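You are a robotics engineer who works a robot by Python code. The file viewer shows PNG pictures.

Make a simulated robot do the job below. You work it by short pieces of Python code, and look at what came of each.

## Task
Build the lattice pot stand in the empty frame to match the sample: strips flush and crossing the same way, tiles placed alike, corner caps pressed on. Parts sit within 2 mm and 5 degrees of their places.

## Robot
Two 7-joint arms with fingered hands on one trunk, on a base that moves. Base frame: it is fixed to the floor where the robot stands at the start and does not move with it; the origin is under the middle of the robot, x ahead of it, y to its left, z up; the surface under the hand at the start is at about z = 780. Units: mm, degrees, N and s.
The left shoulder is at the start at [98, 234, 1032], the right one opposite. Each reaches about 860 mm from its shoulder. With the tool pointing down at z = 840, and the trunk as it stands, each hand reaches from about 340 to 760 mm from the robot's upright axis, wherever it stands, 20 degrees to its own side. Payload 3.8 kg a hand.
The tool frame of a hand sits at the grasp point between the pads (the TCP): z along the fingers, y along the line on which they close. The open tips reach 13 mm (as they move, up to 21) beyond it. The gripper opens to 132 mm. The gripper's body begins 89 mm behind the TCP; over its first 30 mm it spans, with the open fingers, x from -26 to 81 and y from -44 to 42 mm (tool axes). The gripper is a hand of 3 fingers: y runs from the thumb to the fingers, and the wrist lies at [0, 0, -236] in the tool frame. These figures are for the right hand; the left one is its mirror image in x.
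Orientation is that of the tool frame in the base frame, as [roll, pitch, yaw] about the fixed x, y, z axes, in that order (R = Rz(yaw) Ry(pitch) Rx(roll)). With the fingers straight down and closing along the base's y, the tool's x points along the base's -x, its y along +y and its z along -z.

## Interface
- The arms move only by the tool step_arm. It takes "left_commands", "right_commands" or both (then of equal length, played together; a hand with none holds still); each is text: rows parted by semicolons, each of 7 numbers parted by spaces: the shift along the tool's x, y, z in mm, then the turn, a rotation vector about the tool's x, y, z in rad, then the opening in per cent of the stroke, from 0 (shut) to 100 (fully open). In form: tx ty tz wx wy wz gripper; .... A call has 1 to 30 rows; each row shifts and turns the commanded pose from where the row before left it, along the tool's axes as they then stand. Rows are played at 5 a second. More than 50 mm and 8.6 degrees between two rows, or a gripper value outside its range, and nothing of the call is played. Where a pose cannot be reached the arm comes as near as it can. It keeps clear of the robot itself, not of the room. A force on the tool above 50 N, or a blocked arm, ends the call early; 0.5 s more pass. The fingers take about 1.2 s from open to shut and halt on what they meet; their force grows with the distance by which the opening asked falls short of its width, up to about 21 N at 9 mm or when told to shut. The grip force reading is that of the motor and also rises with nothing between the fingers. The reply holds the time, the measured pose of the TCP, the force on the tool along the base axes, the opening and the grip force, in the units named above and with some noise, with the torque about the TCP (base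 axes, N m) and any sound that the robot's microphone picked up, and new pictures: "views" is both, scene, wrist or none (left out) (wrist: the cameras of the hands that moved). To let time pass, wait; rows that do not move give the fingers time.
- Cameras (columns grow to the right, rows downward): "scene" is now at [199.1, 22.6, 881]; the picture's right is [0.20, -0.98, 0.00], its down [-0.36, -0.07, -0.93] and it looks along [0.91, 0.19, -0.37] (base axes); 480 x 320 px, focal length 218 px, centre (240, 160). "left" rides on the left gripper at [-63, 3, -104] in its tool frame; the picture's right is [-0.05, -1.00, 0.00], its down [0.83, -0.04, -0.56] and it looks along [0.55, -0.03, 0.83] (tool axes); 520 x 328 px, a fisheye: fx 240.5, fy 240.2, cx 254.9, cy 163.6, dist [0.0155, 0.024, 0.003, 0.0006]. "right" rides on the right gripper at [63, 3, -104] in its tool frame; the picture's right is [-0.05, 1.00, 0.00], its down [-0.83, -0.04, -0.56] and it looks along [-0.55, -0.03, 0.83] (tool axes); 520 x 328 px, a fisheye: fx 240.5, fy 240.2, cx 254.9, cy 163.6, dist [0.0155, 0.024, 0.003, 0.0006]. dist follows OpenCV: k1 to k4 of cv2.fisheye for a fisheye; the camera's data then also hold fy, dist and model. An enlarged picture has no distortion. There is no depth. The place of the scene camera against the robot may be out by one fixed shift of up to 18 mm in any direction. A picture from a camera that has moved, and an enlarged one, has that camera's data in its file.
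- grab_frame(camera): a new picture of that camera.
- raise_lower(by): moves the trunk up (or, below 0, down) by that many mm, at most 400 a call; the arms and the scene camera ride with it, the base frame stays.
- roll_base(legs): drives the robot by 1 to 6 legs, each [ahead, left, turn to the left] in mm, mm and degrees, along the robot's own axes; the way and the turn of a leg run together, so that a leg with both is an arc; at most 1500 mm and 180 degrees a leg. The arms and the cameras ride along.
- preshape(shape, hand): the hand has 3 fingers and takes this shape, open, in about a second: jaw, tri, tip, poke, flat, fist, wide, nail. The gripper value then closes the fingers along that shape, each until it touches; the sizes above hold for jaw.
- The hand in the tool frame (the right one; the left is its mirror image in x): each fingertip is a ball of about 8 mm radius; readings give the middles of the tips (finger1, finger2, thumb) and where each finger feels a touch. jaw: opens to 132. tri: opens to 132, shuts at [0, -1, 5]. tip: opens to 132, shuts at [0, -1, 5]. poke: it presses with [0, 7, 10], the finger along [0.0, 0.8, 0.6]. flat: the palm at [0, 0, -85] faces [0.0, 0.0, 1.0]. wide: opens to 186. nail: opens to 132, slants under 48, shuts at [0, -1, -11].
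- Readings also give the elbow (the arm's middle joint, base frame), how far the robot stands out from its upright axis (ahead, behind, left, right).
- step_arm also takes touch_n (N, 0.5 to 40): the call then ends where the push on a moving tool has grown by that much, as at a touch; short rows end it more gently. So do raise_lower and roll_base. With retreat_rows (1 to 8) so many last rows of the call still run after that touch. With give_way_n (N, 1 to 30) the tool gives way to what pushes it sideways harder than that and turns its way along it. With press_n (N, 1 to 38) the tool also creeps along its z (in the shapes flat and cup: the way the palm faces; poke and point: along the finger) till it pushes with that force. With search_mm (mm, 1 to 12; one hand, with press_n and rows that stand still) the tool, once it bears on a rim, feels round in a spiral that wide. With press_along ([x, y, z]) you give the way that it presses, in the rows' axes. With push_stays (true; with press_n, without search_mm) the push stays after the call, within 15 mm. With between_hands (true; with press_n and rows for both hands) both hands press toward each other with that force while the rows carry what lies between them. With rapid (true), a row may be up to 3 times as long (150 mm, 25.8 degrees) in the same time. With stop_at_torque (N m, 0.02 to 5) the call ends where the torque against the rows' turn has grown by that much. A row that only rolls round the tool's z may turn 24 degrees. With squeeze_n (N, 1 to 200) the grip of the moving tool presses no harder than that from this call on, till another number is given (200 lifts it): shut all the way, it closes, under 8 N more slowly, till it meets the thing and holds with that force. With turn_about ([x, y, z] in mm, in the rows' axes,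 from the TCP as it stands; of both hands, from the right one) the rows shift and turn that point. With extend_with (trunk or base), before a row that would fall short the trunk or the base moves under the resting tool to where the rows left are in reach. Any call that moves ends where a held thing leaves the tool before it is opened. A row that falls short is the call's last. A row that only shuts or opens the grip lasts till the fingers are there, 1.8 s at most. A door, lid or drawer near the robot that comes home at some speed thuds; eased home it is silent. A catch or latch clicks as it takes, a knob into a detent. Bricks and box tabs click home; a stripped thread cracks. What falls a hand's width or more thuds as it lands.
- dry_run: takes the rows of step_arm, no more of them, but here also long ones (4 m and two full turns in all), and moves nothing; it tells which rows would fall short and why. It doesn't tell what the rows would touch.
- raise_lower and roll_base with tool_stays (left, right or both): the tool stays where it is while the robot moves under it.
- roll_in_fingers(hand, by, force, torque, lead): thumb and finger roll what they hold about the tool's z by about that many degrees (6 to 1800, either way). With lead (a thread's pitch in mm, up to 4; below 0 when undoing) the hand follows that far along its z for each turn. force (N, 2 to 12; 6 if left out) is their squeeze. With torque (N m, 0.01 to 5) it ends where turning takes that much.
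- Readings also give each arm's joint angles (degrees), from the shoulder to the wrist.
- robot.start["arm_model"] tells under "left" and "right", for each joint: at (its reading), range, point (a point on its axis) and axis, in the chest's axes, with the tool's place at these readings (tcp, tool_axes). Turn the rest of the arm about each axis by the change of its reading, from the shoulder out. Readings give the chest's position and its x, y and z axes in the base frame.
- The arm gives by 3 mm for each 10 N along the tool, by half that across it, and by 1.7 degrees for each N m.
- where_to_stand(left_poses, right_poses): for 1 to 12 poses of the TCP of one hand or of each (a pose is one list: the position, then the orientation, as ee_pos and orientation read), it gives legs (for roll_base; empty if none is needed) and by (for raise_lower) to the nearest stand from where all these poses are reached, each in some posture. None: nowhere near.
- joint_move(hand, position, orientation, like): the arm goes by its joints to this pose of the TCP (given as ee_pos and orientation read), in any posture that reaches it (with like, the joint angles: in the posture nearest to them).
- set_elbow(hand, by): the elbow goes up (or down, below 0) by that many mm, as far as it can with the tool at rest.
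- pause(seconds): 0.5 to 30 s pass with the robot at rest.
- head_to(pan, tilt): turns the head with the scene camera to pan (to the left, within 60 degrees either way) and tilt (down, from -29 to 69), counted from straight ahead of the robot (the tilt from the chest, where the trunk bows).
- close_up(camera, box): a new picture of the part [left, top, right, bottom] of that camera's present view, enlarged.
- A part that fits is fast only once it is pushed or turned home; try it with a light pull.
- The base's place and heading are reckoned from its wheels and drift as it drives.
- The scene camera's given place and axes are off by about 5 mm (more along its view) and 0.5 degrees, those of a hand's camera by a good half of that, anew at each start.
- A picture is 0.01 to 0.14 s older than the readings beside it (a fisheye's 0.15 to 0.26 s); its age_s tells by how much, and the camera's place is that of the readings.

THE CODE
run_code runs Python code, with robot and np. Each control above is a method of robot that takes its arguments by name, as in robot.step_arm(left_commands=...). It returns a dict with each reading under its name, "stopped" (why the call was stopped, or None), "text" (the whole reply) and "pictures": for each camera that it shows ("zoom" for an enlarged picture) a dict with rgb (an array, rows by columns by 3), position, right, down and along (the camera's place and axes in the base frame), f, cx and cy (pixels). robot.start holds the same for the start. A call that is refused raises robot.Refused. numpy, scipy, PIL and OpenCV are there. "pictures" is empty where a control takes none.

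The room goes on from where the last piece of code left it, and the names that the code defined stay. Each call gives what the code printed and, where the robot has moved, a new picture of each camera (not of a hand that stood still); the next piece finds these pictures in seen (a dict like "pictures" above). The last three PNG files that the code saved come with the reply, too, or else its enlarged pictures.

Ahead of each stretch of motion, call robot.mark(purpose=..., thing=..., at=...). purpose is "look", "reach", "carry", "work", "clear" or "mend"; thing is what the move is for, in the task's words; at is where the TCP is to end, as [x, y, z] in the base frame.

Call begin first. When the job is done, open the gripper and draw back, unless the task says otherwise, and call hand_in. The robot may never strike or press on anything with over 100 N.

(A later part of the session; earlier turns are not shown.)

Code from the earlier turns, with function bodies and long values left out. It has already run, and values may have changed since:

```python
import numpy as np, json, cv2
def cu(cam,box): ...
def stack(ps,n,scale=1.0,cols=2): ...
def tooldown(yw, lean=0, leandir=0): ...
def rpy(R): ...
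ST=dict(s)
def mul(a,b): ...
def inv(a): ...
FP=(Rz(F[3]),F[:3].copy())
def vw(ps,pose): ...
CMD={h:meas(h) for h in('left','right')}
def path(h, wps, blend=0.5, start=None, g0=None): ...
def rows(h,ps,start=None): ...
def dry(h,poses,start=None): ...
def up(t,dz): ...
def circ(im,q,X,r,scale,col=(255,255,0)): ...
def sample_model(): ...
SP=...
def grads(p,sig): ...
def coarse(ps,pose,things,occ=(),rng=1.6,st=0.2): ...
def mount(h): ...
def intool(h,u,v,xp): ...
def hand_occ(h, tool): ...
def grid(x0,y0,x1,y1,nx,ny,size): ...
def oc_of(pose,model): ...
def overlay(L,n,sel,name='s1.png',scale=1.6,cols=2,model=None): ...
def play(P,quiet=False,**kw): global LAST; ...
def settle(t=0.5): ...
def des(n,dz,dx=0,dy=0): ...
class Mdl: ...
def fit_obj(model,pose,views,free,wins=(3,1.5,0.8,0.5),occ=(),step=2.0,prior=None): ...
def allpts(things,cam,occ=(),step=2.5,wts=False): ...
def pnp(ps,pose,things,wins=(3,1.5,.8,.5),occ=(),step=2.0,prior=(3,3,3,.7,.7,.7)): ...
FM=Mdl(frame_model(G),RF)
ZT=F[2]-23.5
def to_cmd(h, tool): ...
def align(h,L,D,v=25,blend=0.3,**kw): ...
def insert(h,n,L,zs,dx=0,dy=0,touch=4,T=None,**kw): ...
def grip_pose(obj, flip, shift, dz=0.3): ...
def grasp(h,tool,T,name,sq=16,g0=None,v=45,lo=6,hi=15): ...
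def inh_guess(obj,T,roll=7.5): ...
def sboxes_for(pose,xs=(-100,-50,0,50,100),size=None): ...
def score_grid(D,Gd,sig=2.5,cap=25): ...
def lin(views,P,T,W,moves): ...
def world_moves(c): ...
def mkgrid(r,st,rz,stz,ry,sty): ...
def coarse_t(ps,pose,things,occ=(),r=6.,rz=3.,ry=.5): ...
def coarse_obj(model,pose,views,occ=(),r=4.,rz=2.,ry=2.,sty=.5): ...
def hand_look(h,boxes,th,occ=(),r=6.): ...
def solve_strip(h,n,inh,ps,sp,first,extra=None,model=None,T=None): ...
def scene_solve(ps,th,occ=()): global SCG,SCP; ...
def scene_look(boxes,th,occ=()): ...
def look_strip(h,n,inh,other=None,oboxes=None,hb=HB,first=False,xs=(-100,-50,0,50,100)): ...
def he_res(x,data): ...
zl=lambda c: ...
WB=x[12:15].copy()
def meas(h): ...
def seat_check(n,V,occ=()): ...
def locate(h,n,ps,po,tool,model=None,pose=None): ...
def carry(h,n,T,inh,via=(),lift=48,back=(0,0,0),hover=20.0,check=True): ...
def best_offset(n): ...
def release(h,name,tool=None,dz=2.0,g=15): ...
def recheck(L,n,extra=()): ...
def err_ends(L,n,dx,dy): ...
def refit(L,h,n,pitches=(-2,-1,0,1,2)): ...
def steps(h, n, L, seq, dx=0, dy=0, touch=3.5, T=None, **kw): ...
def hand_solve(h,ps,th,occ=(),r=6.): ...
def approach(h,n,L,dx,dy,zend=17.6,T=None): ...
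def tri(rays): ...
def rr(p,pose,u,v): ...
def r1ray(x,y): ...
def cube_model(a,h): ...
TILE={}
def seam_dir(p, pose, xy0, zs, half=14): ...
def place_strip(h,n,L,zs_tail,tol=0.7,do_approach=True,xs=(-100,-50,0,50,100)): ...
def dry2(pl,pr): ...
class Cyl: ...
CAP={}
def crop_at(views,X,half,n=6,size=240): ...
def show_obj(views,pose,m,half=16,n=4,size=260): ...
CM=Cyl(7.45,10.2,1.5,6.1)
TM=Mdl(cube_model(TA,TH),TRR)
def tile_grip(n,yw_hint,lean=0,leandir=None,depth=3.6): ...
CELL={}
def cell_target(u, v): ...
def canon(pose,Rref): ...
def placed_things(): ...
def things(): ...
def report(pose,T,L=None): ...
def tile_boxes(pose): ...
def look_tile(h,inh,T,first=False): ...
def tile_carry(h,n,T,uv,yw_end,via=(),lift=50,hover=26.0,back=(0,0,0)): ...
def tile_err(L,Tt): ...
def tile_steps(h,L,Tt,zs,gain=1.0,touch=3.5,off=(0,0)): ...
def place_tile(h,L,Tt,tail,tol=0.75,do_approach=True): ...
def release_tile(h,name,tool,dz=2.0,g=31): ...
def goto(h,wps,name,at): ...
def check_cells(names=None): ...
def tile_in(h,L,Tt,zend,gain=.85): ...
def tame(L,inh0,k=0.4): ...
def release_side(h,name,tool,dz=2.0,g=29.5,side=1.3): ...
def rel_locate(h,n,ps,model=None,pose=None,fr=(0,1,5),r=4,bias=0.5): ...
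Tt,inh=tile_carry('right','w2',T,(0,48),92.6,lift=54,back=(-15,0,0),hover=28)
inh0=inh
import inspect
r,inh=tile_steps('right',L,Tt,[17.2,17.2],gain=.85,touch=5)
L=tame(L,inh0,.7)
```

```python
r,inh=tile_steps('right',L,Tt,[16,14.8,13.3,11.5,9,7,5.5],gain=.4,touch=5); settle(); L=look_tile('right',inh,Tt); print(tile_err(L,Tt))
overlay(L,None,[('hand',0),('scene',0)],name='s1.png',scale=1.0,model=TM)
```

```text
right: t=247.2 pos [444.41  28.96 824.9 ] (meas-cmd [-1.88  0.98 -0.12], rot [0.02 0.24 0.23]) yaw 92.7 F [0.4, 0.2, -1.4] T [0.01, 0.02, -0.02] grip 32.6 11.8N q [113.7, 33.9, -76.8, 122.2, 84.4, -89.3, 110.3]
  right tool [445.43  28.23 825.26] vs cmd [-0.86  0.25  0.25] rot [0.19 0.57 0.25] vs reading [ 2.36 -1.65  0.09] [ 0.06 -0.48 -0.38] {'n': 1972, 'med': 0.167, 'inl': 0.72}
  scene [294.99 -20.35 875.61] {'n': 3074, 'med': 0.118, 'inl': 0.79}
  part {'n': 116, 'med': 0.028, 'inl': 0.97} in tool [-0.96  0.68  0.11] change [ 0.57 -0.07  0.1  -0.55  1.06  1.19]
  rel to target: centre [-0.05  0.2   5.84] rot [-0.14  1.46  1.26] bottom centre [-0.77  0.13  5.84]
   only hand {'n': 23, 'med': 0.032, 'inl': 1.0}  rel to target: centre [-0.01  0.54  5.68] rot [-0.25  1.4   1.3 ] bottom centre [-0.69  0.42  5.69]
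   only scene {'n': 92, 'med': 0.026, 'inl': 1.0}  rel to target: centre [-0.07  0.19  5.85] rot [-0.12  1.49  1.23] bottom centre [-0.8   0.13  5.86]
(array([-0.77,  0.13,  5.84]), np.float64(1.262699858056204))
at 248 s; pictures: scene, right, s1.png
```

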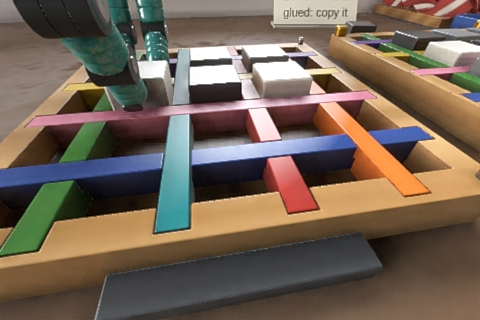

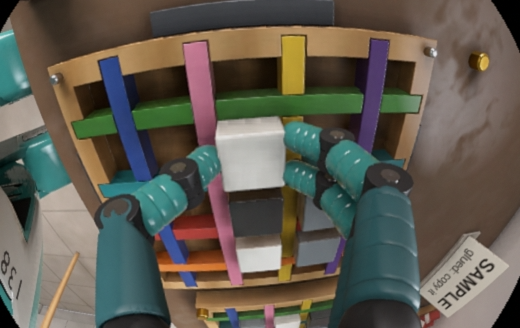

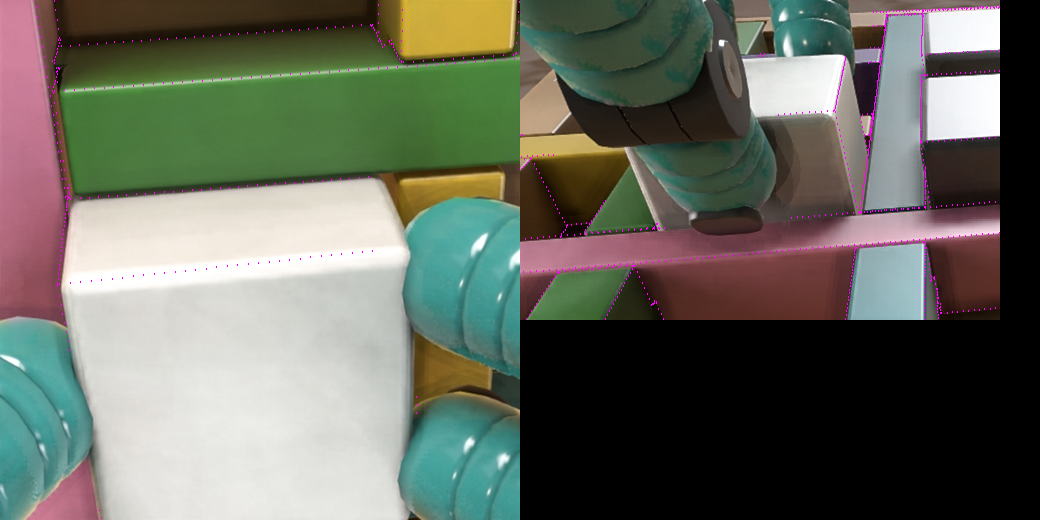

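```python
T=tile_grip('d3',258,depth=1.9); print(rpy(T[0]),T[1])
Tt_=cell_target(-48,-48); 
print(robot.where_to_stand(right_poses=[[*map(float,up(Tt_[1],12)-WB),*map(float,rpy(tooldown(272.6,0,0)))],[*map(float,T[1]-WB),*map(float,rpy(T[0]))]])['text'][:300])
release_tile('right','white tile',L['tool']); CELL['w2']=Tt
Rc,tc=CMD['right']
goto('right',[(Rc,up(tc,36),33,90),(tooldown(175,0,0),np.array([545,-105,895.]),36,220),(T[0],up(T[1],48),36,220),(T[0],up(T[1],26),36,60)],'dark tile',T[1])
ps=[cu('right',[205,80,295,170])]; TILE['d3'],tool,V=rel_locate('right','d3',ps); show_obj(V,TILE['d3'],TM,40,1,600)
sp,spo=check_cells(['w2'])
```

```text
[ 180.      0.   -101.85] [ 643.42 -243.33  813.32]
legs: []
by: 0.0
  right: t=248.9 pos [444.21  28.36 827.5 ] (meas-cmd [-1.22  0.13  0.24], rot [0.02 0.24 0.23]) yaw 92.7 F [-1.0, -0.1, 0.6] T [-0.02, 0.02, 0.02] grip 41.0 0.0N q [115.0, 34.1, -77.4, 122.0, 85.3, -88.5, 110.2]
every row is in reach 28
  right: t=254.8 pos [ 643.51 -241.84  839.7 ] (meas-cmd [0.09 1.49 0.38], rot [0.14 0.18 0.15]) yaw -101.7 F [-0.2, -0.5, -0.1] T [0.0, 0.0, -0.01] grip 47.6 0.1N q [99.4, 70.2, -65.7, 97.7, 91.3, -89.7, -117.9]
   d3 [ 642.74 -243.59  811.72] -11.8 moved [-0.68 -0.26  0.  ] tool [ 643.11 -241.18  840.54] vs cmd [-0.31  2.15  1.22] free z 0.15 {'n': 137, 'med': 0.097, 'inl': 0.82}
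  scene [294.93 -20.37 875.17] {'n': 5563, 'med': 0.115, 'inl': 0.79}
  cell w2 top over lattice [ 0.46 48.74 12.4 ] rot [0.26 1.04 1.1 ] {'n': 210, 'med': 0.063, 'inl': 0.88}
at 255 s; pictures: scene, right, 1660_zoom.png, 1661_zoom.png, 1662_zoom.png
```

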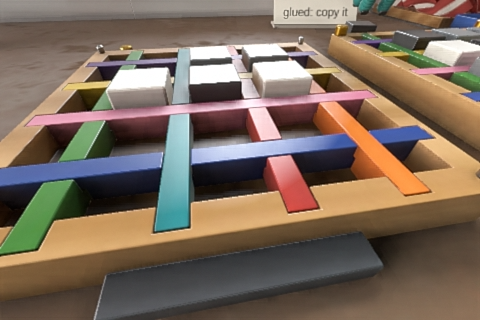

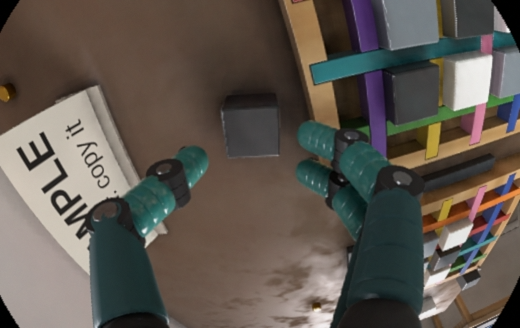

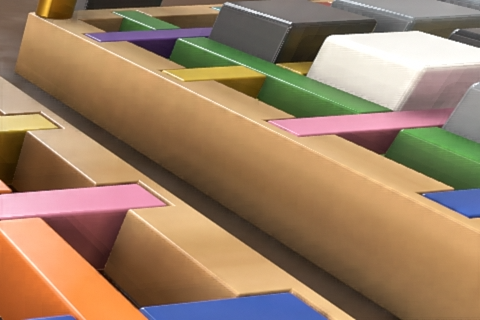

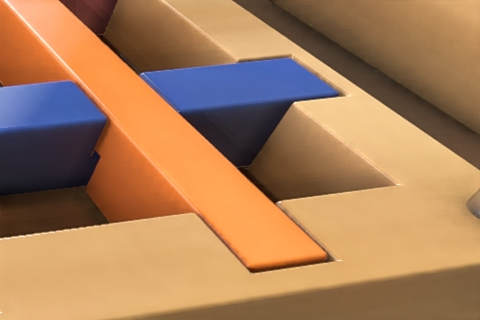

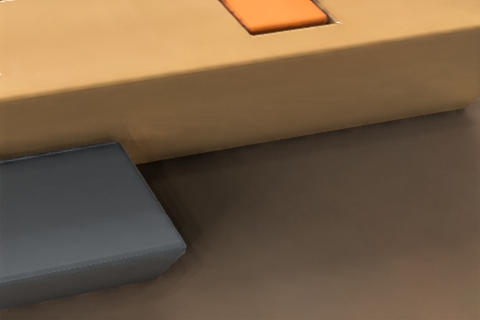

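```python
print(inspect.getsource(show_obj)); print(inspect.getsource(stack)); print(SP if not isinstance(SP,dict) else SP.keys())
T=tile_grip('d3',258,depth=1.9)
tips=[T[0]@np.array(p)+T[1] for p in ([12,32,5],[-12,32,5],[0,-32,4])]
for t in tips: print(t, inv(SP)[0]@t+inv(SP)[1])
im=show_obj(V,TILE['d3'],TM,40,1,600); print(type(im))
```

```text
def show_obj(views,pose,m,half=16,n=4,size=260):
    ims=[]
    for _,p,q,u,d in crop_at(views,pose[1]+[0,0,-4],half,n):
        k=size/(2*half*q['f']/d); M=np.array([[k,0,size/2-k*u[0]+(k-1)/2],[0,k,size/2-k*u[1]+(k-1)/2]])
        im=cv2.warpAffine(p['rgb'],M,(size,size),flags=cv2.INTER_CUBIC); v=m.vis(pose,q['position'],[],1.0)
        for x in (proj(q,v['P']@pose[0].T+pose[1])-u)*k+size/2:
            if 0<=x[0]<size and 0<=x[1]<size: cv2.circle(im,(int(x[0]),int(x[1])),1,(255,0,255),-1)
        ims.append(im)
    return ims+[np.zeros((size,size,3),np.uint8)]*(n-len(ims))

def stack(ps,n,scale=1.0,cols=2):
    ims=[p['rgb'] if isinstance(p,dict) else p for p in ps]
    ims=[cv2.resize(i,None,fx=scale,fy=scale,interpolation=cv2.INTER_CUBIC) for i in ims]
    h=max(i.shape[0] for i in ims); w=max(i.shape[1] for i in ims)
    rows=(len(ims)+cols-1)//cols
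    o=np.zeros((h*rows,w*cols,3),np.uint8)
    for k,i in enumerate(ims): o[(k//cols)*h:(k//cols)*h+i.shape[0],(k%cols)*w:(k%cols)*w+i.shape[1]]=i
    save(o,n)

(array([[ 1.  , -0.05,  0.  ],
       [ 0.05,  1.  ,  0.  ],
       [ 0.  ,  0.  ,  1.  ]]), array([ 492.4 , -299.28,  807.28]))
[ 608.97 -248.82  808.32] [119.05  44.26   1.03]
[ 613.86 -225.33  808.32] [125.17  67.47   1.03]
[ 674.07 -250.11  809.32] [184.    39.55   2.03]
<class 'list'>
at 255 s; pictures: none, as the robot has not moved
```

```python
v=FM.vis(FP,np.array([300,0,1200.]),[],2.0); print(np.abs(v['P']).max(0))
for g in (47.6,42,40):
  for off in (0,1.5):
    tips=[T[0]@np.array(p)+T[1] for p in ([12,g/2+8-off,5],[-12,g/2+8-off,5])]
    print(g,off,[np.round(inv(SP)[0]@t+inv(SP)[1],1) for t in tips])
print(ST['right_fingertips'],ST['right_ee_pos'] if 'right_ee_pos' in ST else ST.keys())
p=cu('right',[200,40,380,220]); stack(show_obj(V,TILE['d3'],TM,40,1,600)+[p],'s1.png')
```

```text
[114.   113.99  23.09]
47.6 0 [array([119.2,  44.2,   1. ]), array([125.4,  67.4,   1. ])]
47.6 1.5 [array([120.7,  43.8,   1. ]), array([126.8,  67. ,   1. ])]
42 0 [array([122. ,  43.5,   1. ]), array([128.1,  66.7,   1. ])]
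42 1.5 [array([123.4,  43.1,   1. ]), array([129.5,  66.3,   1. ])]
40 0 [array([122.9,  43.2,   1. ]), array([129. ,  66.4,   1. ])]
40 1.5 [array([124.4,  42.9,   1. ]), array([130.5,  66.1,   1. ])]
[[11.3, 32.6, 5.1], [-11.9, 32.3, 4.6], [-0.1, -31.4, 3.8]] [639.6, -242.3, 836.8]
at 255 s; pictures: s1.png
```

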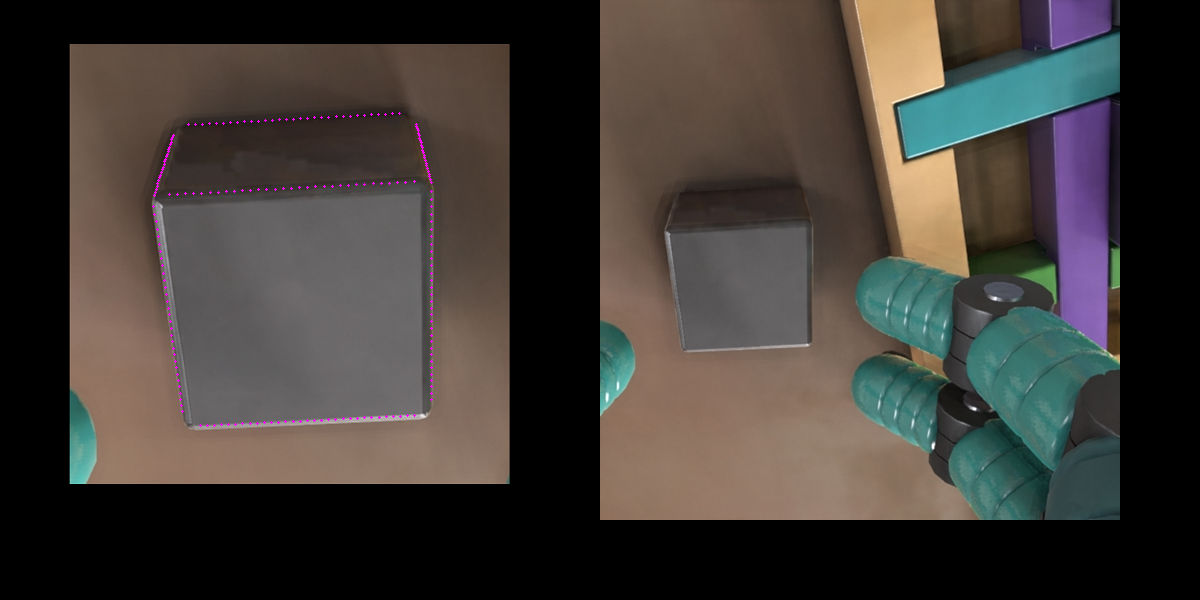

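```python
p=seen['right'] if 'right' in seen else None
p=robot.grab_frame(camera='right')['pictures']['right']
print({k:v for k,v in p.items() if k!='rgb'})
```

```text
{'position': array([ 623.4, -302.5,  941.2]), 'right': array([-0.97,  0.26,  0.  ]), 'down': array([0.21, 0.8 , 0.56]), 'along': array([ 0.14,  0.54, -0.83]), 'f': 240.5, 'cx': 254.9, 'cy': 163.6, 'fy': 240.2, 'dist': array([0.02, 0.02, 0.  , 0.  ]), 'model': 'fisheye', 'age_s': 0.217}
at 255 s; pictures: none, as the robot has not moved
```

```python
Tt_=cell_target(-48,-48)
for yw,ln in [(182.6,0),(182.6,6),(182.6,12),(272.6,0)]:
    R_=tooldown(yw,ln,yw+180); 
    P=path('right',[(tooldown(200,0,0),np.array([560,-190,900.]),36,220),(R_,up(Tt_[1],45),36,220),(R_,up(Tt_[1],5),36,220)])
    t=robot.dry_run(right_commands=rows('right',P[:30]))['text']; print(yw,ln,len(P),t[:420].replace('\n',' | '))
```

```text
182.6 0 16 every row is in reach | right fingertips at the last pose, as now bent (base frame): [[385.0, -40.0, 817.0], [409.0, -39.0, 817.0], [400.0, -103.0, 818.0]]
182.6 6 16 every row is in reach | right fingertips at the last pose, as now bent (base frame): [[386.0, -40.0, 815.0], [409.0, -39.0, 818.0], [400.0, -103.0, 818.0]]
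182.6 12 16 right hand would fall short: row 14, 15, 16 (row 14: joint 4, 6 at its end (1 is at the shoulder); short by 31.0 mm and 3.0 degrees; the last pose is in reach with the trunk moved by 50.0 mm; with extend_with the robot looks for a place from which the rows are in reach) | right fingertips at the last pose, as now bent (base frame): [[386.0, -40.0, 814.0], [410.0, -39.0, 819.0], [401.0, -103.0, 818.0]]
272.6 0 21 every row is in reach | right fingertips at the last pose, as now bent (base frame): [[367.0, -85.0, 816.0], [366.0, -61.0, 816.0], [430.0, -70.0, 817.0]]
at 255 s; pictures: scene
```

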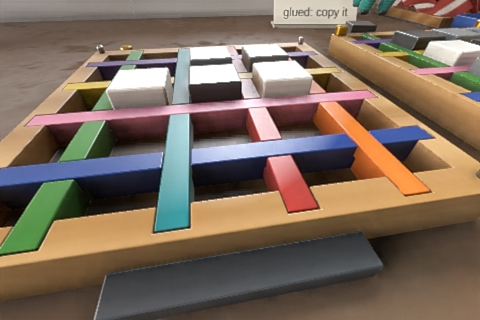

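```python
T=tile_grip('d3',168,depth=1.9)
goto('right',[(T[0],up(T[1],22),36,60)],'dark tile',T[1])
ps=[cu('right',[205,80,300,175])]; TILE['d3'],tool,V=rel_locate('right','d3',ps); stack(show_obj(V,TILE['d3'],TM,40,1,600),'s1.png',cols=1)
```

```text
every row is in reach 15
  right: t=258.6 pos [ 642.41 -242.74  835.2 ] (meas-cmd [-0.33  0.86 -0.12], rot [0.02 0.1  0.06]) yaw 168.3 F [0.7, -0.3, 0.1] T [0.01, 0.01, 0.02] grip 47.6 0.1N q [99.0, 70.4, -66.2, 98.1, 90.8, -89.0, -27.8]
   d3 [ 642.67 -242.45  811.72] -11.4 moved [-0.07  1.15  0.  ] tool [ 642.94 -241.89  835.27] vs cmd [ 0.2   1.7  -0.04] free z 0.14 {'n': 137, 'med': 0.065, 'inl': 0.75}
at 259 s; pictures: scene, right, s1.png
```

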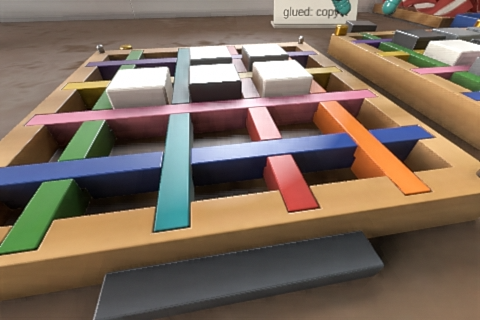

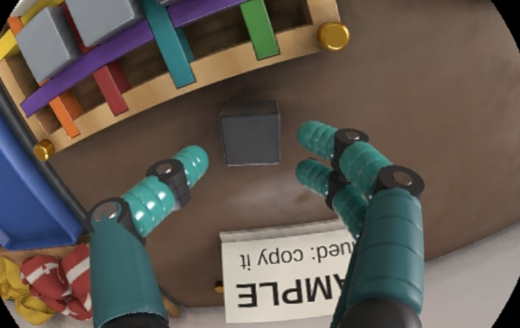

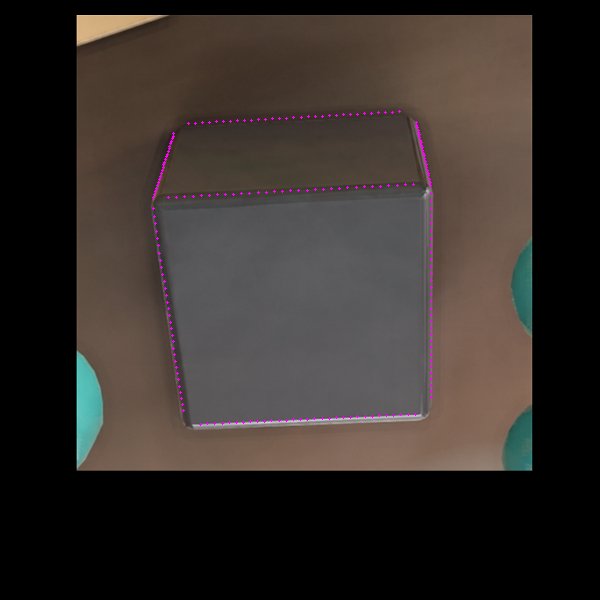

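```python
capref=[cu('right',[295,5,375,65])]; capref_tool=tool; capref_V=vw(capref,mul(tool,mount('right')))
T=tile_grip('d3',168,depth=1.9)
grasp('right',(CMD['right'][0],tool[1]),T,'dark tile',sq=12,lo=28,hi=38)
Tt,inh=tile_carry('right','d3',T,(-48,-48),272.6,lift=60,via=[(tooldown(225,0,0),np.array([520,-160,882.]),0,200)])
inh0=inh; L=look_tile('right',inh,Tt,True); L=tame(L,inh0); print(tile_err(L,Tt))
overlay(L,None,[('hand',0),('scene',0)],name='s1.png',scale=1.0,model=TM); stack(capref,'s2.png',cols=1)
```

```text
NOTE ['left_mean force: [0.04, 0.15, 0.18]', 'right_mean force: [0.17, 0.15, 0.06]']
  right: t=261.9 pos [ 643.31 -243.84  813.2 ] (meas-cmd [ 0.64 -1.39 -0.12], rot [ 0.02  0.1  -0.19]) yaw 168.4 F [1.0, -0.6, 0.3] T [-0.01, 0.03, -0.01] grip 32.3 12.2N q [97.0, 69.7, -66.8, 97.8, 89.0, -87.0, -28.1]
  tips [[13.1, 24.3, 4.7], [-11.8, 22.7, 4.8], [-0.3, -23.8, 2.4]] touch [[11.8, 16.8, 4.4], [-11.9, 17.3, 5.3], [-0.4, -19.1, 2.8]]
every row is in reach 21 [-180.      0.    -87.38]
  right: t=266.6 pos [403.11 -72.44 845.4 ] (meas-cmd [ 0.49 -1.23 -1.57], rot [ 0.1   0.1  -0.02]) yaw -87.4 F [0.1, 0.7, -1.3] T [0.01, 0.01, -0.03] grip 32.3 12.0N q [104.9, 50.5, -66.7, 140.4, 90.9, -93.9, -69.9]
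  tips [[13.1, 24.3, 4.7], [-11.8, 22.7, 4.8], [-0.3, -23.8, 2.4]] touch [[12.1, 17.6, 4.7], [-12.3, 17.2, 4.6], [-0.1, -17.7, 3.0]]
  right tool [403.56 -72.01 846.48] vs cmd [ 0.94 -0.8  -0.49] rot [0.01 0.34 0.09] vs reading [ 0.15 -0.55 -0.32] [0.2  0.19 0.1 ] {'n': 2053, 'med': 0.193, 'inl': 0.72}
  scene [295.15 -20.39 876.85] {'n': 3062, 'med': 0.126, 'inl': 0.8}
  part {'n': 245, 'med': 0.087, 'inl': 0.89} in tool [ 0.34 -0.61  1.47] change [ 0.61 -0.34  0.13  0.7  -0.19  0.02]
  rel to target: centre [ 1.51 -1.18 25.64] rot [0.72 0.15 0.11] bottom centre [ 1.43 -0.83 25.64]
   only hand {'n': 71, 'med': 0.067, 'inl': 0.86}  rel to target: centre [ 1.58 -1.12 25.64] rot [0.75 0.07 0.24] bottom centre [ 1.54 -0.76 25.64]
   only scene {'n': 175, 'med': 0.066, 'inl': 0.98}  rel to target: centre [ 0.72 -0.84 26.  ] rot [0.15 0.17 0.05] bottom centre [ 0.64 -0.76 26.  ]
(array([ 1.4 , -0.96, 25.64]), np.float64(0.1108403411568639))
at 267 s; pictures: scene, right, s1.png, s2.png
```

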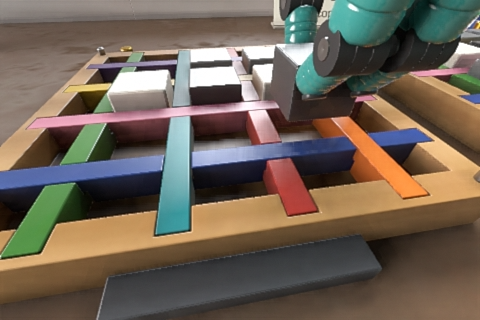

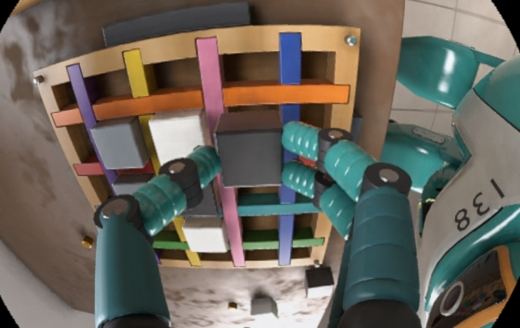

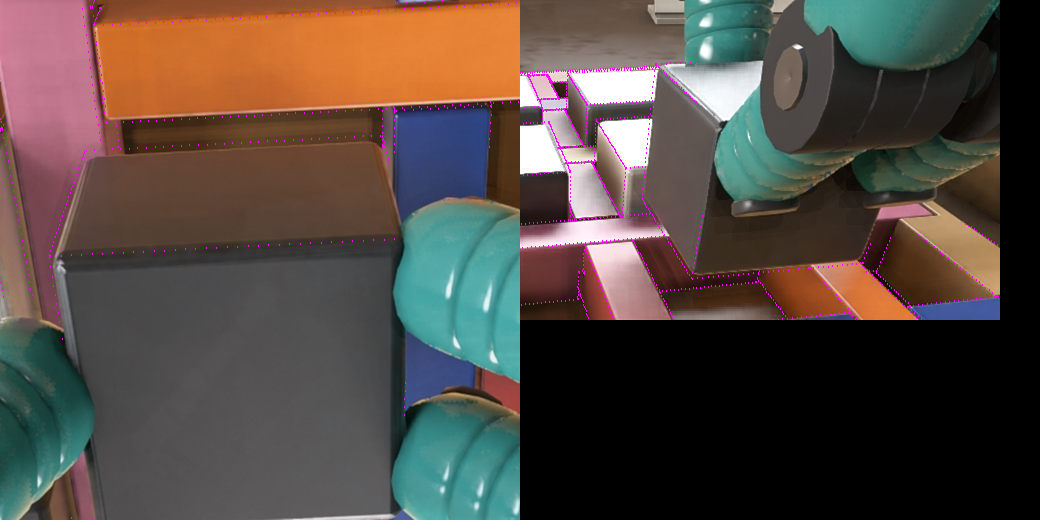

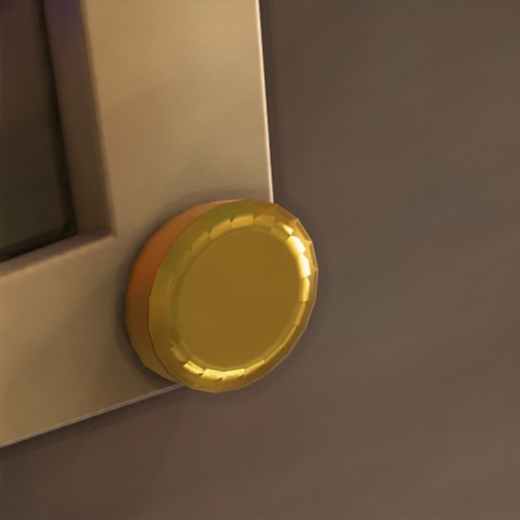

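```python
r,inh=approach('right',None,L,0.2,-0.1,zend=18.2,T=Tt); L=look_tile('right',inh,Tt); L=tame(L,inh0,.6); print(tile_err(L,Tt))
overlay(L,None,[('hand',0),('scene',0)],name='s1.png',scale=1.0,model=TM)
```

```text
right: t=268.1 pos [399.51 -70.54 839.1 ] (meas-cmd [-2.67  0.51  0.07], rot [0.09 0.17 0.09]) yaw -87.4 F [0.2, -0.7, -0.3] T [0.01, -0.02, 0.01] grip 32.3 12.3N q [104.4, 49.7, -67.8, 140.6, 89.4, -93.9, -69.1]
  right tool [401.61 -71.3  839.39] vs cmd [-0.57 -0.25  0.36] rot [-0.06  0.41  0.22] vs reading [ 0.76 -0.41 -1.52] [0.2  0.24 0.05] {'n': 1943, 'med': 0.197, 'inl': 0.72}
  scene [295.15 -20.4  876.84] {'n': 2997, 'med': 0.123, 'inl': 0.81}
  part {'n': 203, 'med': 0.087, 'inl': 0.84} in tool [ 0.68 -0.52  1.6 ] change [-0.11 -0.41 -0.13  1.6  -0.01  0.16]
  rel to target: centre [-0.49 -0.73 18.43] rot [1.54 0.06 0.29] bottom centre [-0.53  0.02 18.44]
   only hand {'n': 73, 'med': 0.025, 'inl': 0.95}  rel to target: centre [-0.49 -0.91 18.66] rot [1.82 0.13 0.29] bottom centre [-0.55 -0.02 18.67]
   only scene {'n': 131, 'med': 0.058, 'inl': 0.85}  rel to target: centre [-0.47 -0.54 18.42] rot [ 0.71 -0.63  0.3 ] bottom centre [-0.16 -0.2  18.43]
(array([-0.54, -0.22, 18.43]), np.float64(0.2911622133648434))
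at 269 s; pictures: scene, right, s1.png
```

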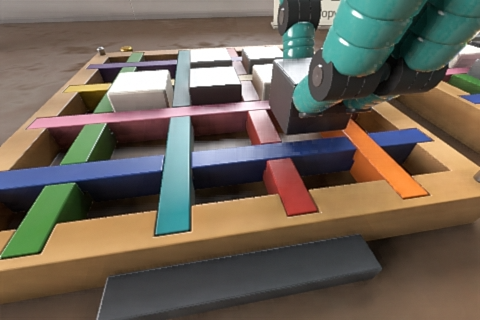

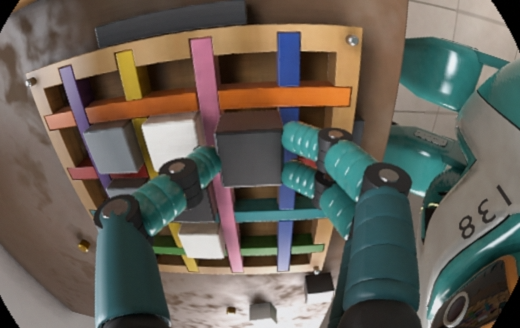

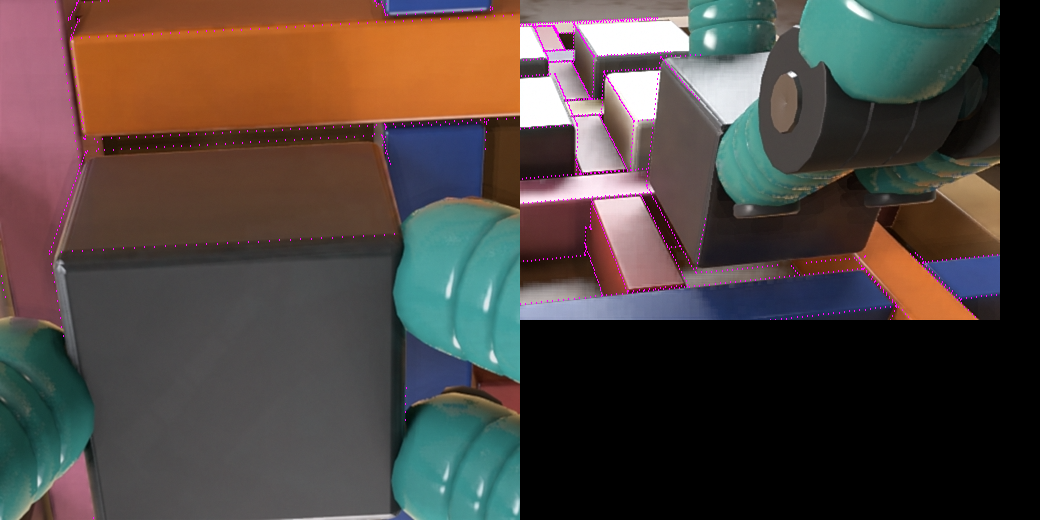

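```python
r,inh=tile_steps('right',L,Tt,[17,15.6,14.2,12.8,11.4,10.2],gain=.4,touch=5); settle(); L=look_tile('right',inh,Tt); print(tile_err(L,Tt))
overlay(L,None,[('hand',0),('scene',0)],name='s1.png',scale=1.0,model=TM)
```

```text
right: t=270.2 pos [401.01 -71.14 832.1 ] (meas-cmd [-0.75 -0.34  0.95], rot [ 0.28  0.28 -0.02]) yaw -87.8 F [0.7, -0.8, -0.9] T [0.03, 0.06, 0.0] grip 32.3 12.0N q [103.9, 48.8, -69.1, 140.1, 87.8, -94.2, -68.4]
  right tool [402.04 -70.37 831.35] vs cmd [0.28 0.43 0.19] rot [0.08 0.29 0.1 ] vs reading [ 0.98 -0.8   0.13] [0.12 0.17 0.06] {'n': 2051, 'med': 0.181, 'inl': 0.72}
  scene [295.14 -20.42 876.87] {'n': 2786, 'med': 0.121, 'inl': 0.81}
  part {'n': 134, 'med': 0.089, 'inl': 0.87} in tool [ 0.78 -0.73  1.38] change [ 0.21 -0.23  0.22  1.58  1.08  0.71]
  rel to target: centre [ 0.18  0.05 10.62] rot [1.71 0.95 0.6 ] bottom centre [-0.29  0.89 10.63]
   only hand {'n': 52, 'med': 0.053, 'inl': 0.94}  rel to target: centre [ 0.16  0.02 10.71] rot [1.9  0.88 0.6 ] bottom centre [-0.28  0.94 10.73]
   only scene {'n': 82, 'med': 0.101, 'inl': 0.83}  rel to target: centre [ 0.26  0.09 10.7 ] rot [1.47 1.05 0.59] bottom centre [-0.26  0.81 10.71]
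(array([-0.29,  0.89, 10.63]), np.float64(0.6100741404548482))
at 271 s; pictures: scene, right, s1.png
```

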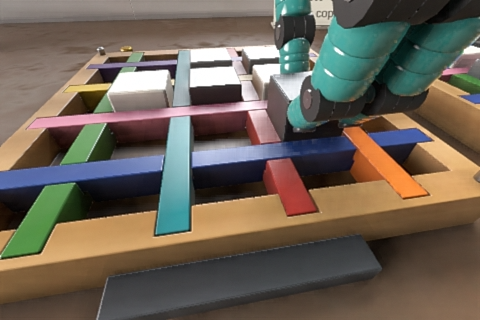

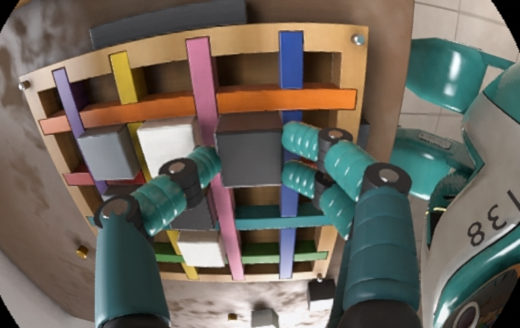

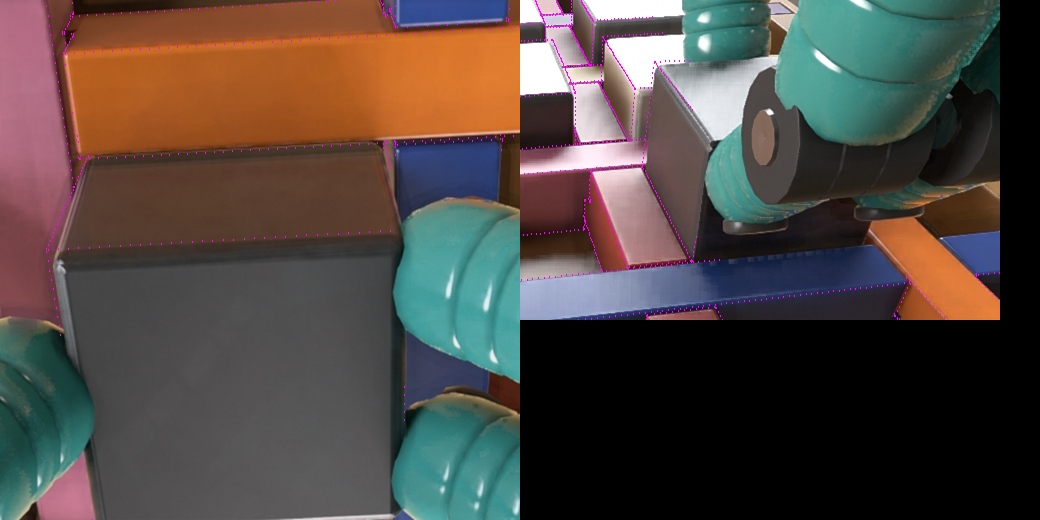

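```python
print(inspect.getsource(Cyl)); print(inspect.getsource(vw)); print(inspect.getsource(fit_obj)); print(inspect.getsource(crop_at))
pinps=[cu('right',[315,12,402,67]),cu('right',[0,58,87,113])]; pinV=vw(pinps,mul(L['tool'],mount('right')))
pins_s=cu('scene',[70,25,150,78])
stack(pinps+[pins_s],'s1.png')
```

```text
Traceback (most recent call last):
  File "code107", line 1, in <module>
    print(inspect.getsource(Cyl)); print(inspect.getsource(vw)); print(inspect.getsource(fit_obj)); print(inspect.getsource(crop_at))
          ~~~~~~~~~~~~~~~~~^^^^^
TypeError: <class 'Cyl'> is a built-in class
at 271 s; pictures: none, as the robot has not moved
```

```python
pinps=[cu('right',[315,12,402,67]),cu('right',[0,58,87,113])]; pinV=vw(pinps,mul(L['tool'],mount('right')))
pins_s=cu('scene',[70,25,150,78])
stack(pinps+[pins_s],'s1.png')
```

```text
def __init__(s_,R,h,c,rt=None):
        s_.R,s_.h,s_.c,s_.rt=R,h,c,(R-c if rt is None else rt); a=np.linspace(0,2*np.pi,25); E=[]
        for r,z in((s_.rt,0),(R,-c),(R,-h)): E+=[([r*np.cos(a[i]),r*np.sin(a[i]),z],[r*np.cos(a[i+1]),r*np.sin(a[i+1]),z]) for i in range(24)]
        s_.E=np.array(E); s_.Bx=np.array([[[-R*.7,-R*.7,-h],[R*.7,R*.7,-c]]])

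at 271 s; pictures: s1.png
```

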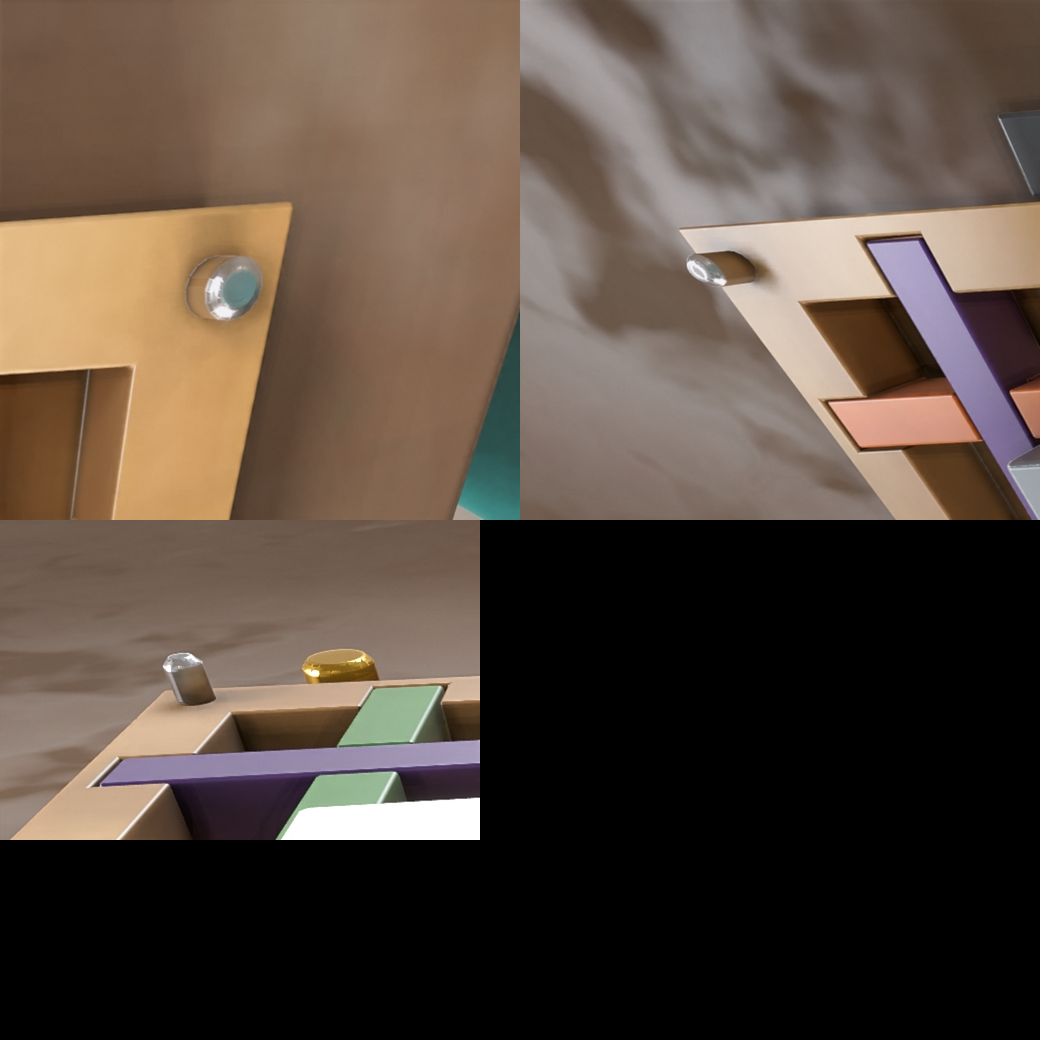

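```python
def bp(q,u,z):
    d=q['along']+q['right']*(u[0]-q['cx'])/q['f']+q['down']*(u[1]-q['cy'])/q['f']; return q['position']+d*(z-q['position'][2])/d[2]
fr=lambda X:inv(FP)[0]@X+inv(FP)[1]
q=pinV[0][1]; zt=FP[1][2]
print('outer',fr(bp(q,(292,203),zt)),'inner',fr(bp(q,(133,366),zt)))
for u in [(186,292),(195,266),(200,316),(215,256),(215,319)]: print(u,fr(bp(q,u,zt)))
for hh in (6,7,8): print(hh,fr(bp(q,(240,289),zt+hh)),fr(bp(q,(240,273),zt+hh)),fr(bp(q,(240,305),zt+hh)))
q=pinV[1][1]
print('outer',fr(bp(q,(680-520,229),zt)),'inner',fr(bp(q,(801-520,302),zt)))
for u in [(755-520,270),(735-520,252),(742-520,284)]: print(u,fr(bp(q,u,zt)))
for hh in (6,7,8): print(hh,fr(bp(q,(701-520,268),zt+hh)))
q=capref_V[0][1]; sr=lambda X:inv(SP)[0]@X+inv(SP)[1]
print('sample inner',sr(bp(q,(111,236),SP[1][2])),'edges',sr(bp(q,(272,195),SP[1][2])),sr(bp(q,(170,388),SP[1][2])))
for hh in (9,10,11): print(hh,sr(bp(q,(239,294),SP[1][2]+hh)))
```

```text
outer [-113.56 -113.88    0.  ] inner [-98.9  -99.03   0.  ]
(186, 292) [-103.68 -106.19    0.  ]
(195, 266) [-104.21 -108.65    0.  ]
(200, 316) [-105.71 -103.72    0.  ]
(215, 256) [-106.24 -109.47    0.  ]
(215, 319) [-107.47 -103.31    0.  ]
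6 [-107.07 -106.43    6.  ] [-106.76 -107.91    6.  ] [-107.39 -104.92    6.  ]
7 [-106.64 -106.48    7.  ] [-106.32 -107.95    7.  ] [-106.96 -104.99    7.  ]
8 [-106.2  -106.53    8.  ] [-105.89 -107.99    8.  ] [-106.52 -105.05    8.  ]
outer [ 113.4  -113.65    0.  ] inner [ 99.24 -99.18   0.  ]
(235, 270) [ 104.21 -105.66    0.  ]
(215, 252) [ 105.69 -109.08    0.  ]
(222, 284) [ 109.   -103.27    0.  ]
6 [ 107.15 -106.95    6.  ]
7 [ 105.83 -106.99    7.  ]
8 [ 104.51 -107.04    8.  ]
sample inner [98.78 99.95  0.  ] edges [100.17 114.9    0.  ] [113.54 103.63   0.  ]
9 [106.09 108.41   9.  ]
10 [105.95 108.11  10.  ]
11 [105.81 107.8   11.  ]
at 271 s; pictures: none, as the robot has not moved
```

```python
PIN={k:FP[0]@np.array([a*106.5,b*106.5,0])+FP[1] for k,(a,b) in dict(nl=(-1,1),nr=(-1,-1),fl=(1,1),fr=(1,-1)).items()}; print(PIN)
release_side('right','dark tile',L['tool']); CELL['d3']=Tt
Rc,tc=CMD['right']
Rh=tooldown(185,10,185); th=np.array([818,-350,893.])
goto('right',[(Rc,up(tc,36),31,90),(tooldown(235,2,185),np.array([560,-190,895.]),31,240),(Rh,th,31,200)],'corner cap',CAP['c4'][1])
p=robot.grab_frame(camera='right')['pictures']['right']
sp,spo=check_cells(['d3'])
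ps=[cu('right',[170,20,430,240])]; stack(ps,'s1.png',scale=1.6,cols=1)
```

```text
{'nl': array([336.72,  80.41, 807.22]), 'nr': array([ 346.46, -132.37,  807.22]), 'fl': array([549.49,  90.15, 807.22]), 'fr': array([ 559.23, -122.62,  807.22])}
  right: t=272.1 pos [400.81 -72.24 833.8 ] (meas-cmd [ 0.07 -1.81  0.45], rot [0.28 0.18 0.08]) yaw -87.7 F [0.1, 0.1, -0.4] T [-0.03, -0.03, -0.02] grip 38.2 0.2N q [104.2, 48.9, -68.8, 140.4, 88.3, -94.3, -68.2]
right hand would fall short: row 15, 16, 17 (row 15: the arm is stretched; short by 22.0 mm and 4.0 degrees; no clear posture reaches the last pose from here; it does with the base 200.0 mm ahead and 0.0 to the left; it does with the tool turned by [3.0, -30.0, 0.0] degrees about the base axes; with extend_with the robot looks for a place from which the rows are in reach) 17
Traceback (most recent call last):
  File "code110", line 5, in <module>
    goto('right',[(Rc,up(tc,36),31,90),(tooldown(235,2,185),np.array([560,-190,895.]),31,240),(Rh,th,31,200)],'corner cap',CAP['c4'][1])
    ~~~~^^^^^^^^^^^^^^^^^^^^^^^^^^^^^^^^^^^^^^^^^^^^^^^^^^^^^^^^^^^^^^^^^^^^^^^^^^^^^^^^^^^^^^^^^^^^^^^^^^^^^^^^^^^^^^^^^^^^^^^^^^^^^^^^
  File "code83", line 7, in goto
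    P=path(h,wps); d=dry(h,P[::2]+[P[-1]]) if len(P)>30 else robot.dry_run(**{h+'_commands':rows(h,P)})['text'].split('\n')[0]; print(d,len(P)); assert 'every' in d
                                                                                                                                                        ^^^^^^^^^^^^
AssertionError
at 272 s; pictures: scene, right
```

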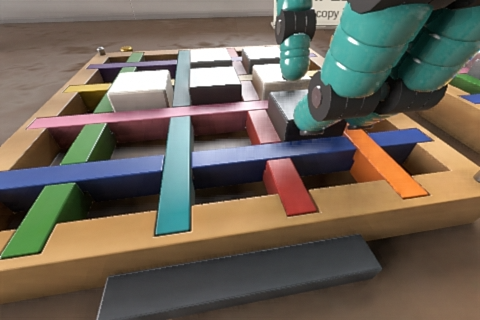

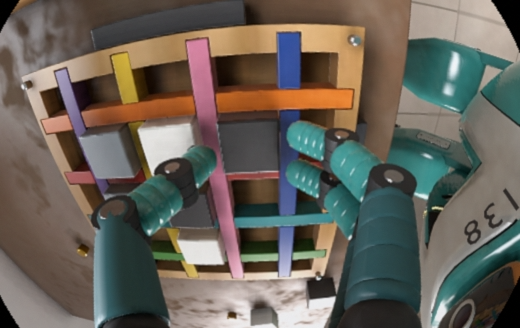

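```python
Rc,tc=CMD['right']
for yw in (175,185,195):
  for ln in (8,10,12,15):
    Rh=tooldown(yw,ln,yw+180); tg=np.array([847.4,-340.6,786.]); th=np.array([825,-348,890.])
    print(yw,ln,dry('right',[(Rc,up(tc,36)),(tooldown(235,2,5),np.array([560,-190,895.])),(Rh,th),(Rh,up(tg,40)),(Rh,tg+[6,0,0])])[:150])
```

```text
175 8 right hand would fall short: row 4, 5 (row 4: the arm is stretched; short by 20.0 mm and 0.0 degrees; the last pose is in reach with the trunk moved b
175 10 right hand would fall short: row 5 (row 5: the arm is stretched; short by 21.0 mm and 0.0 degrees; the last pose is in reach with the trunk moved by -
175 12 every row is in reach
175 15 every row is in reach
185 8 right hand would fall short: row 4, 5 (row 4: the arm is stretched; short by 32.0 mm and 0.0 degrees; the last pose is in reach with the trunk moved b
185 10 right hand would fall short: row 5 (row 5: the arm is stretched; short by 37.0 mm and 0.0 degrees; the last pose is in reach with the trunk moved by -
185 12 every row is in reach
185 15 every row is in reach
195 8 right hand would fall short: row 4, 5 (row 4: the arm is stretched; short by 39.0 mm and 0.0 degrees; the last pose is in reach with the trunk moved b
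195 10 right hand would fall short: row 4, 5 (row 4: the arm is stretched; short by 10.0 mm and 0.0 degrees; the last pose is in reach with the trunk moved b
195 12 right hand would fall short: row 5 (row 5: the arm is stretched; short by 10.0 mm and 0.0 degrees; the last pose is in reach with the trunk moved by -
195 15 every row is in reach
at 272 s; pictures: scene
```

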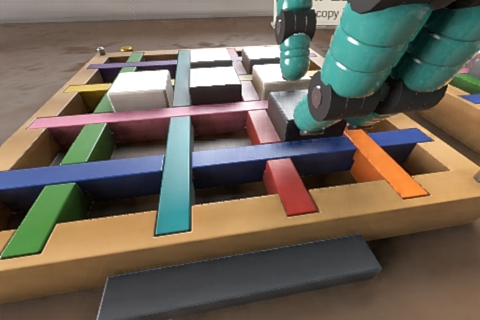

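```python
Rc,tc=CMD['right']
Rh=tooldown(188,13,8); th=np.array([828,-348,893.])
goto('right',[(Rc,up(tc,36),31,90),(tooldown(235,3,8),np.array([560,-190,895.]),31,240),(Rh,th,31,200)],'corner cap',CAP['c4'][1])
sp,spo=check_cells(['d3'])
ps=[cu('right',[150,20,450,250])]; stack(ps,'s1.png',scale=1.6,cols=1)
```

```text
every row is in reach 18
  right: t=276.1 pos [ 826.11 -349.54  892.8 ] (meas-cmd [-1.89 -1.54 -0.2 ], rot [0.19 0.03 0.04]) yaw -172.0 F [0.1, 0.4, -0.6] T [0.0, 0.0, -0.01] grip 40.1 0.1N q [106.7, 56.8, -60.4, 44.4, 82.6, -85.0, -87.1]
  scene [295.16 -20.36 876.99] {'n': 5542, 'med': 0.105, 'inl': 0.82}
  cell d3 top over lattice [-47.6  -48.18  12.46] rot [1.44 1.54 0.28] {'n': 291, 'med': 0.143, 'inl': 0.87}
at 277 s; pictures: scene, right, s1.png
```

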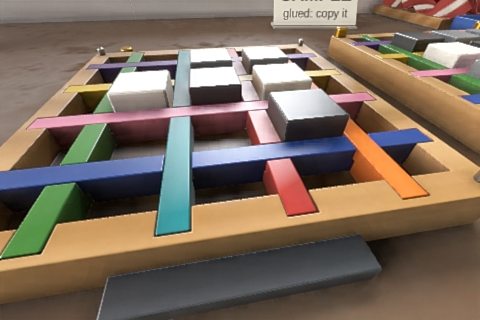

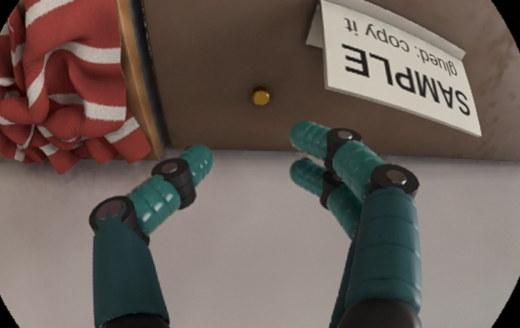

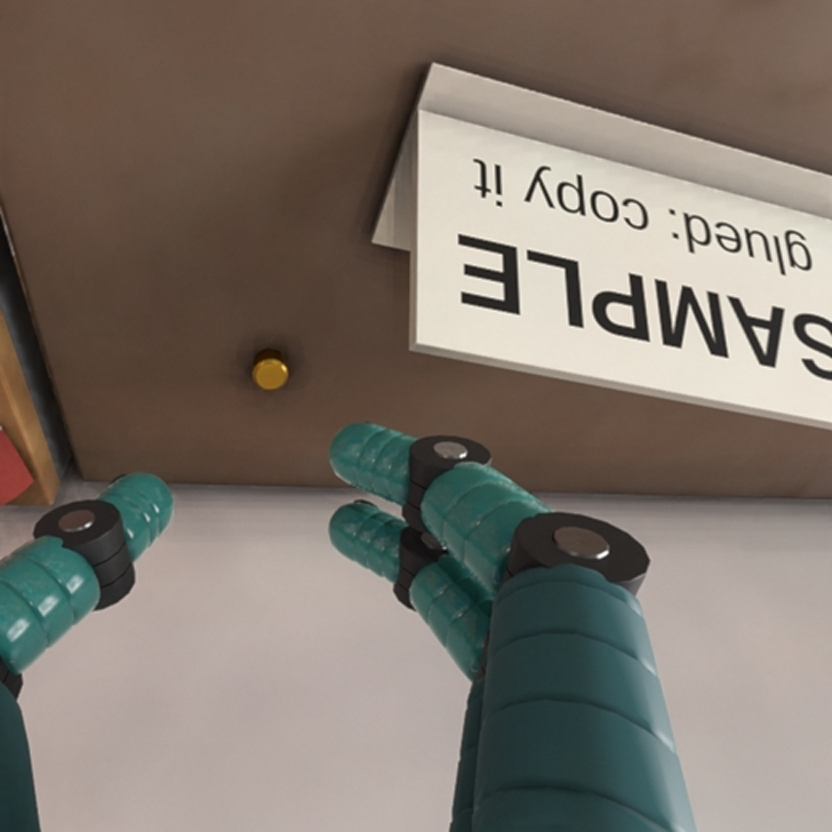

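```python
tool=meas('right'); V=vw(ps,mul(tool,mount('right'))); q=V[0][1]
for nm,u,z in [('base front',(433,63),ZT+2),('base back',(372,242),ZT+2),('card foot',(419,108),ZT+3),('card top',(411,345),857),('card top b',(411,351),857),('top far',(830,420),857),('cap',(270,372),793.9),('wall',(300,486),ZT),('table right',(30,300),ZT),('table right2',(78,478),ZT)]:
    print(nm,bp(q,np.array(u)/1.6,z))
c,tool,V=rel_locate('right','c4',[cu('right',[218,68,305,123])],CM,CAP['c4'],(0,1)); stack(show_obj(V,c,CM,16,1,500),'s1.png',cols=1)
```

```text
base front [ 746.02 -302.62  785.72]
base back [ 794.54 -308.04  785.72]
card foot [ 756.21 -303.64  786.72]
card top [ 797.08 -309.44  857.  ]
card top b [ 798.76 -308.9   857.  ]
top far [ 810.63 -173.89  857.  ]
cap [ 844.99 -340.04  793.9 ]
wall [ 918.99 -315.33  783.72]
table right [ 827.   -436.73  783.72]
table right2 [ 922.15 -434.75  783.72]
   c4 [ 846.9  -339.92  793.92] 0.0 moved [-0.48  0.7   0.  ] tool [ 825.65 -350.02  892.78] vs cmd [-2.35 -2.02 -0.22] free z 1.19 {'n': 166, 'med': 0.114, 'inl': 0.89}
at 277 s; pictures: s1.png
```

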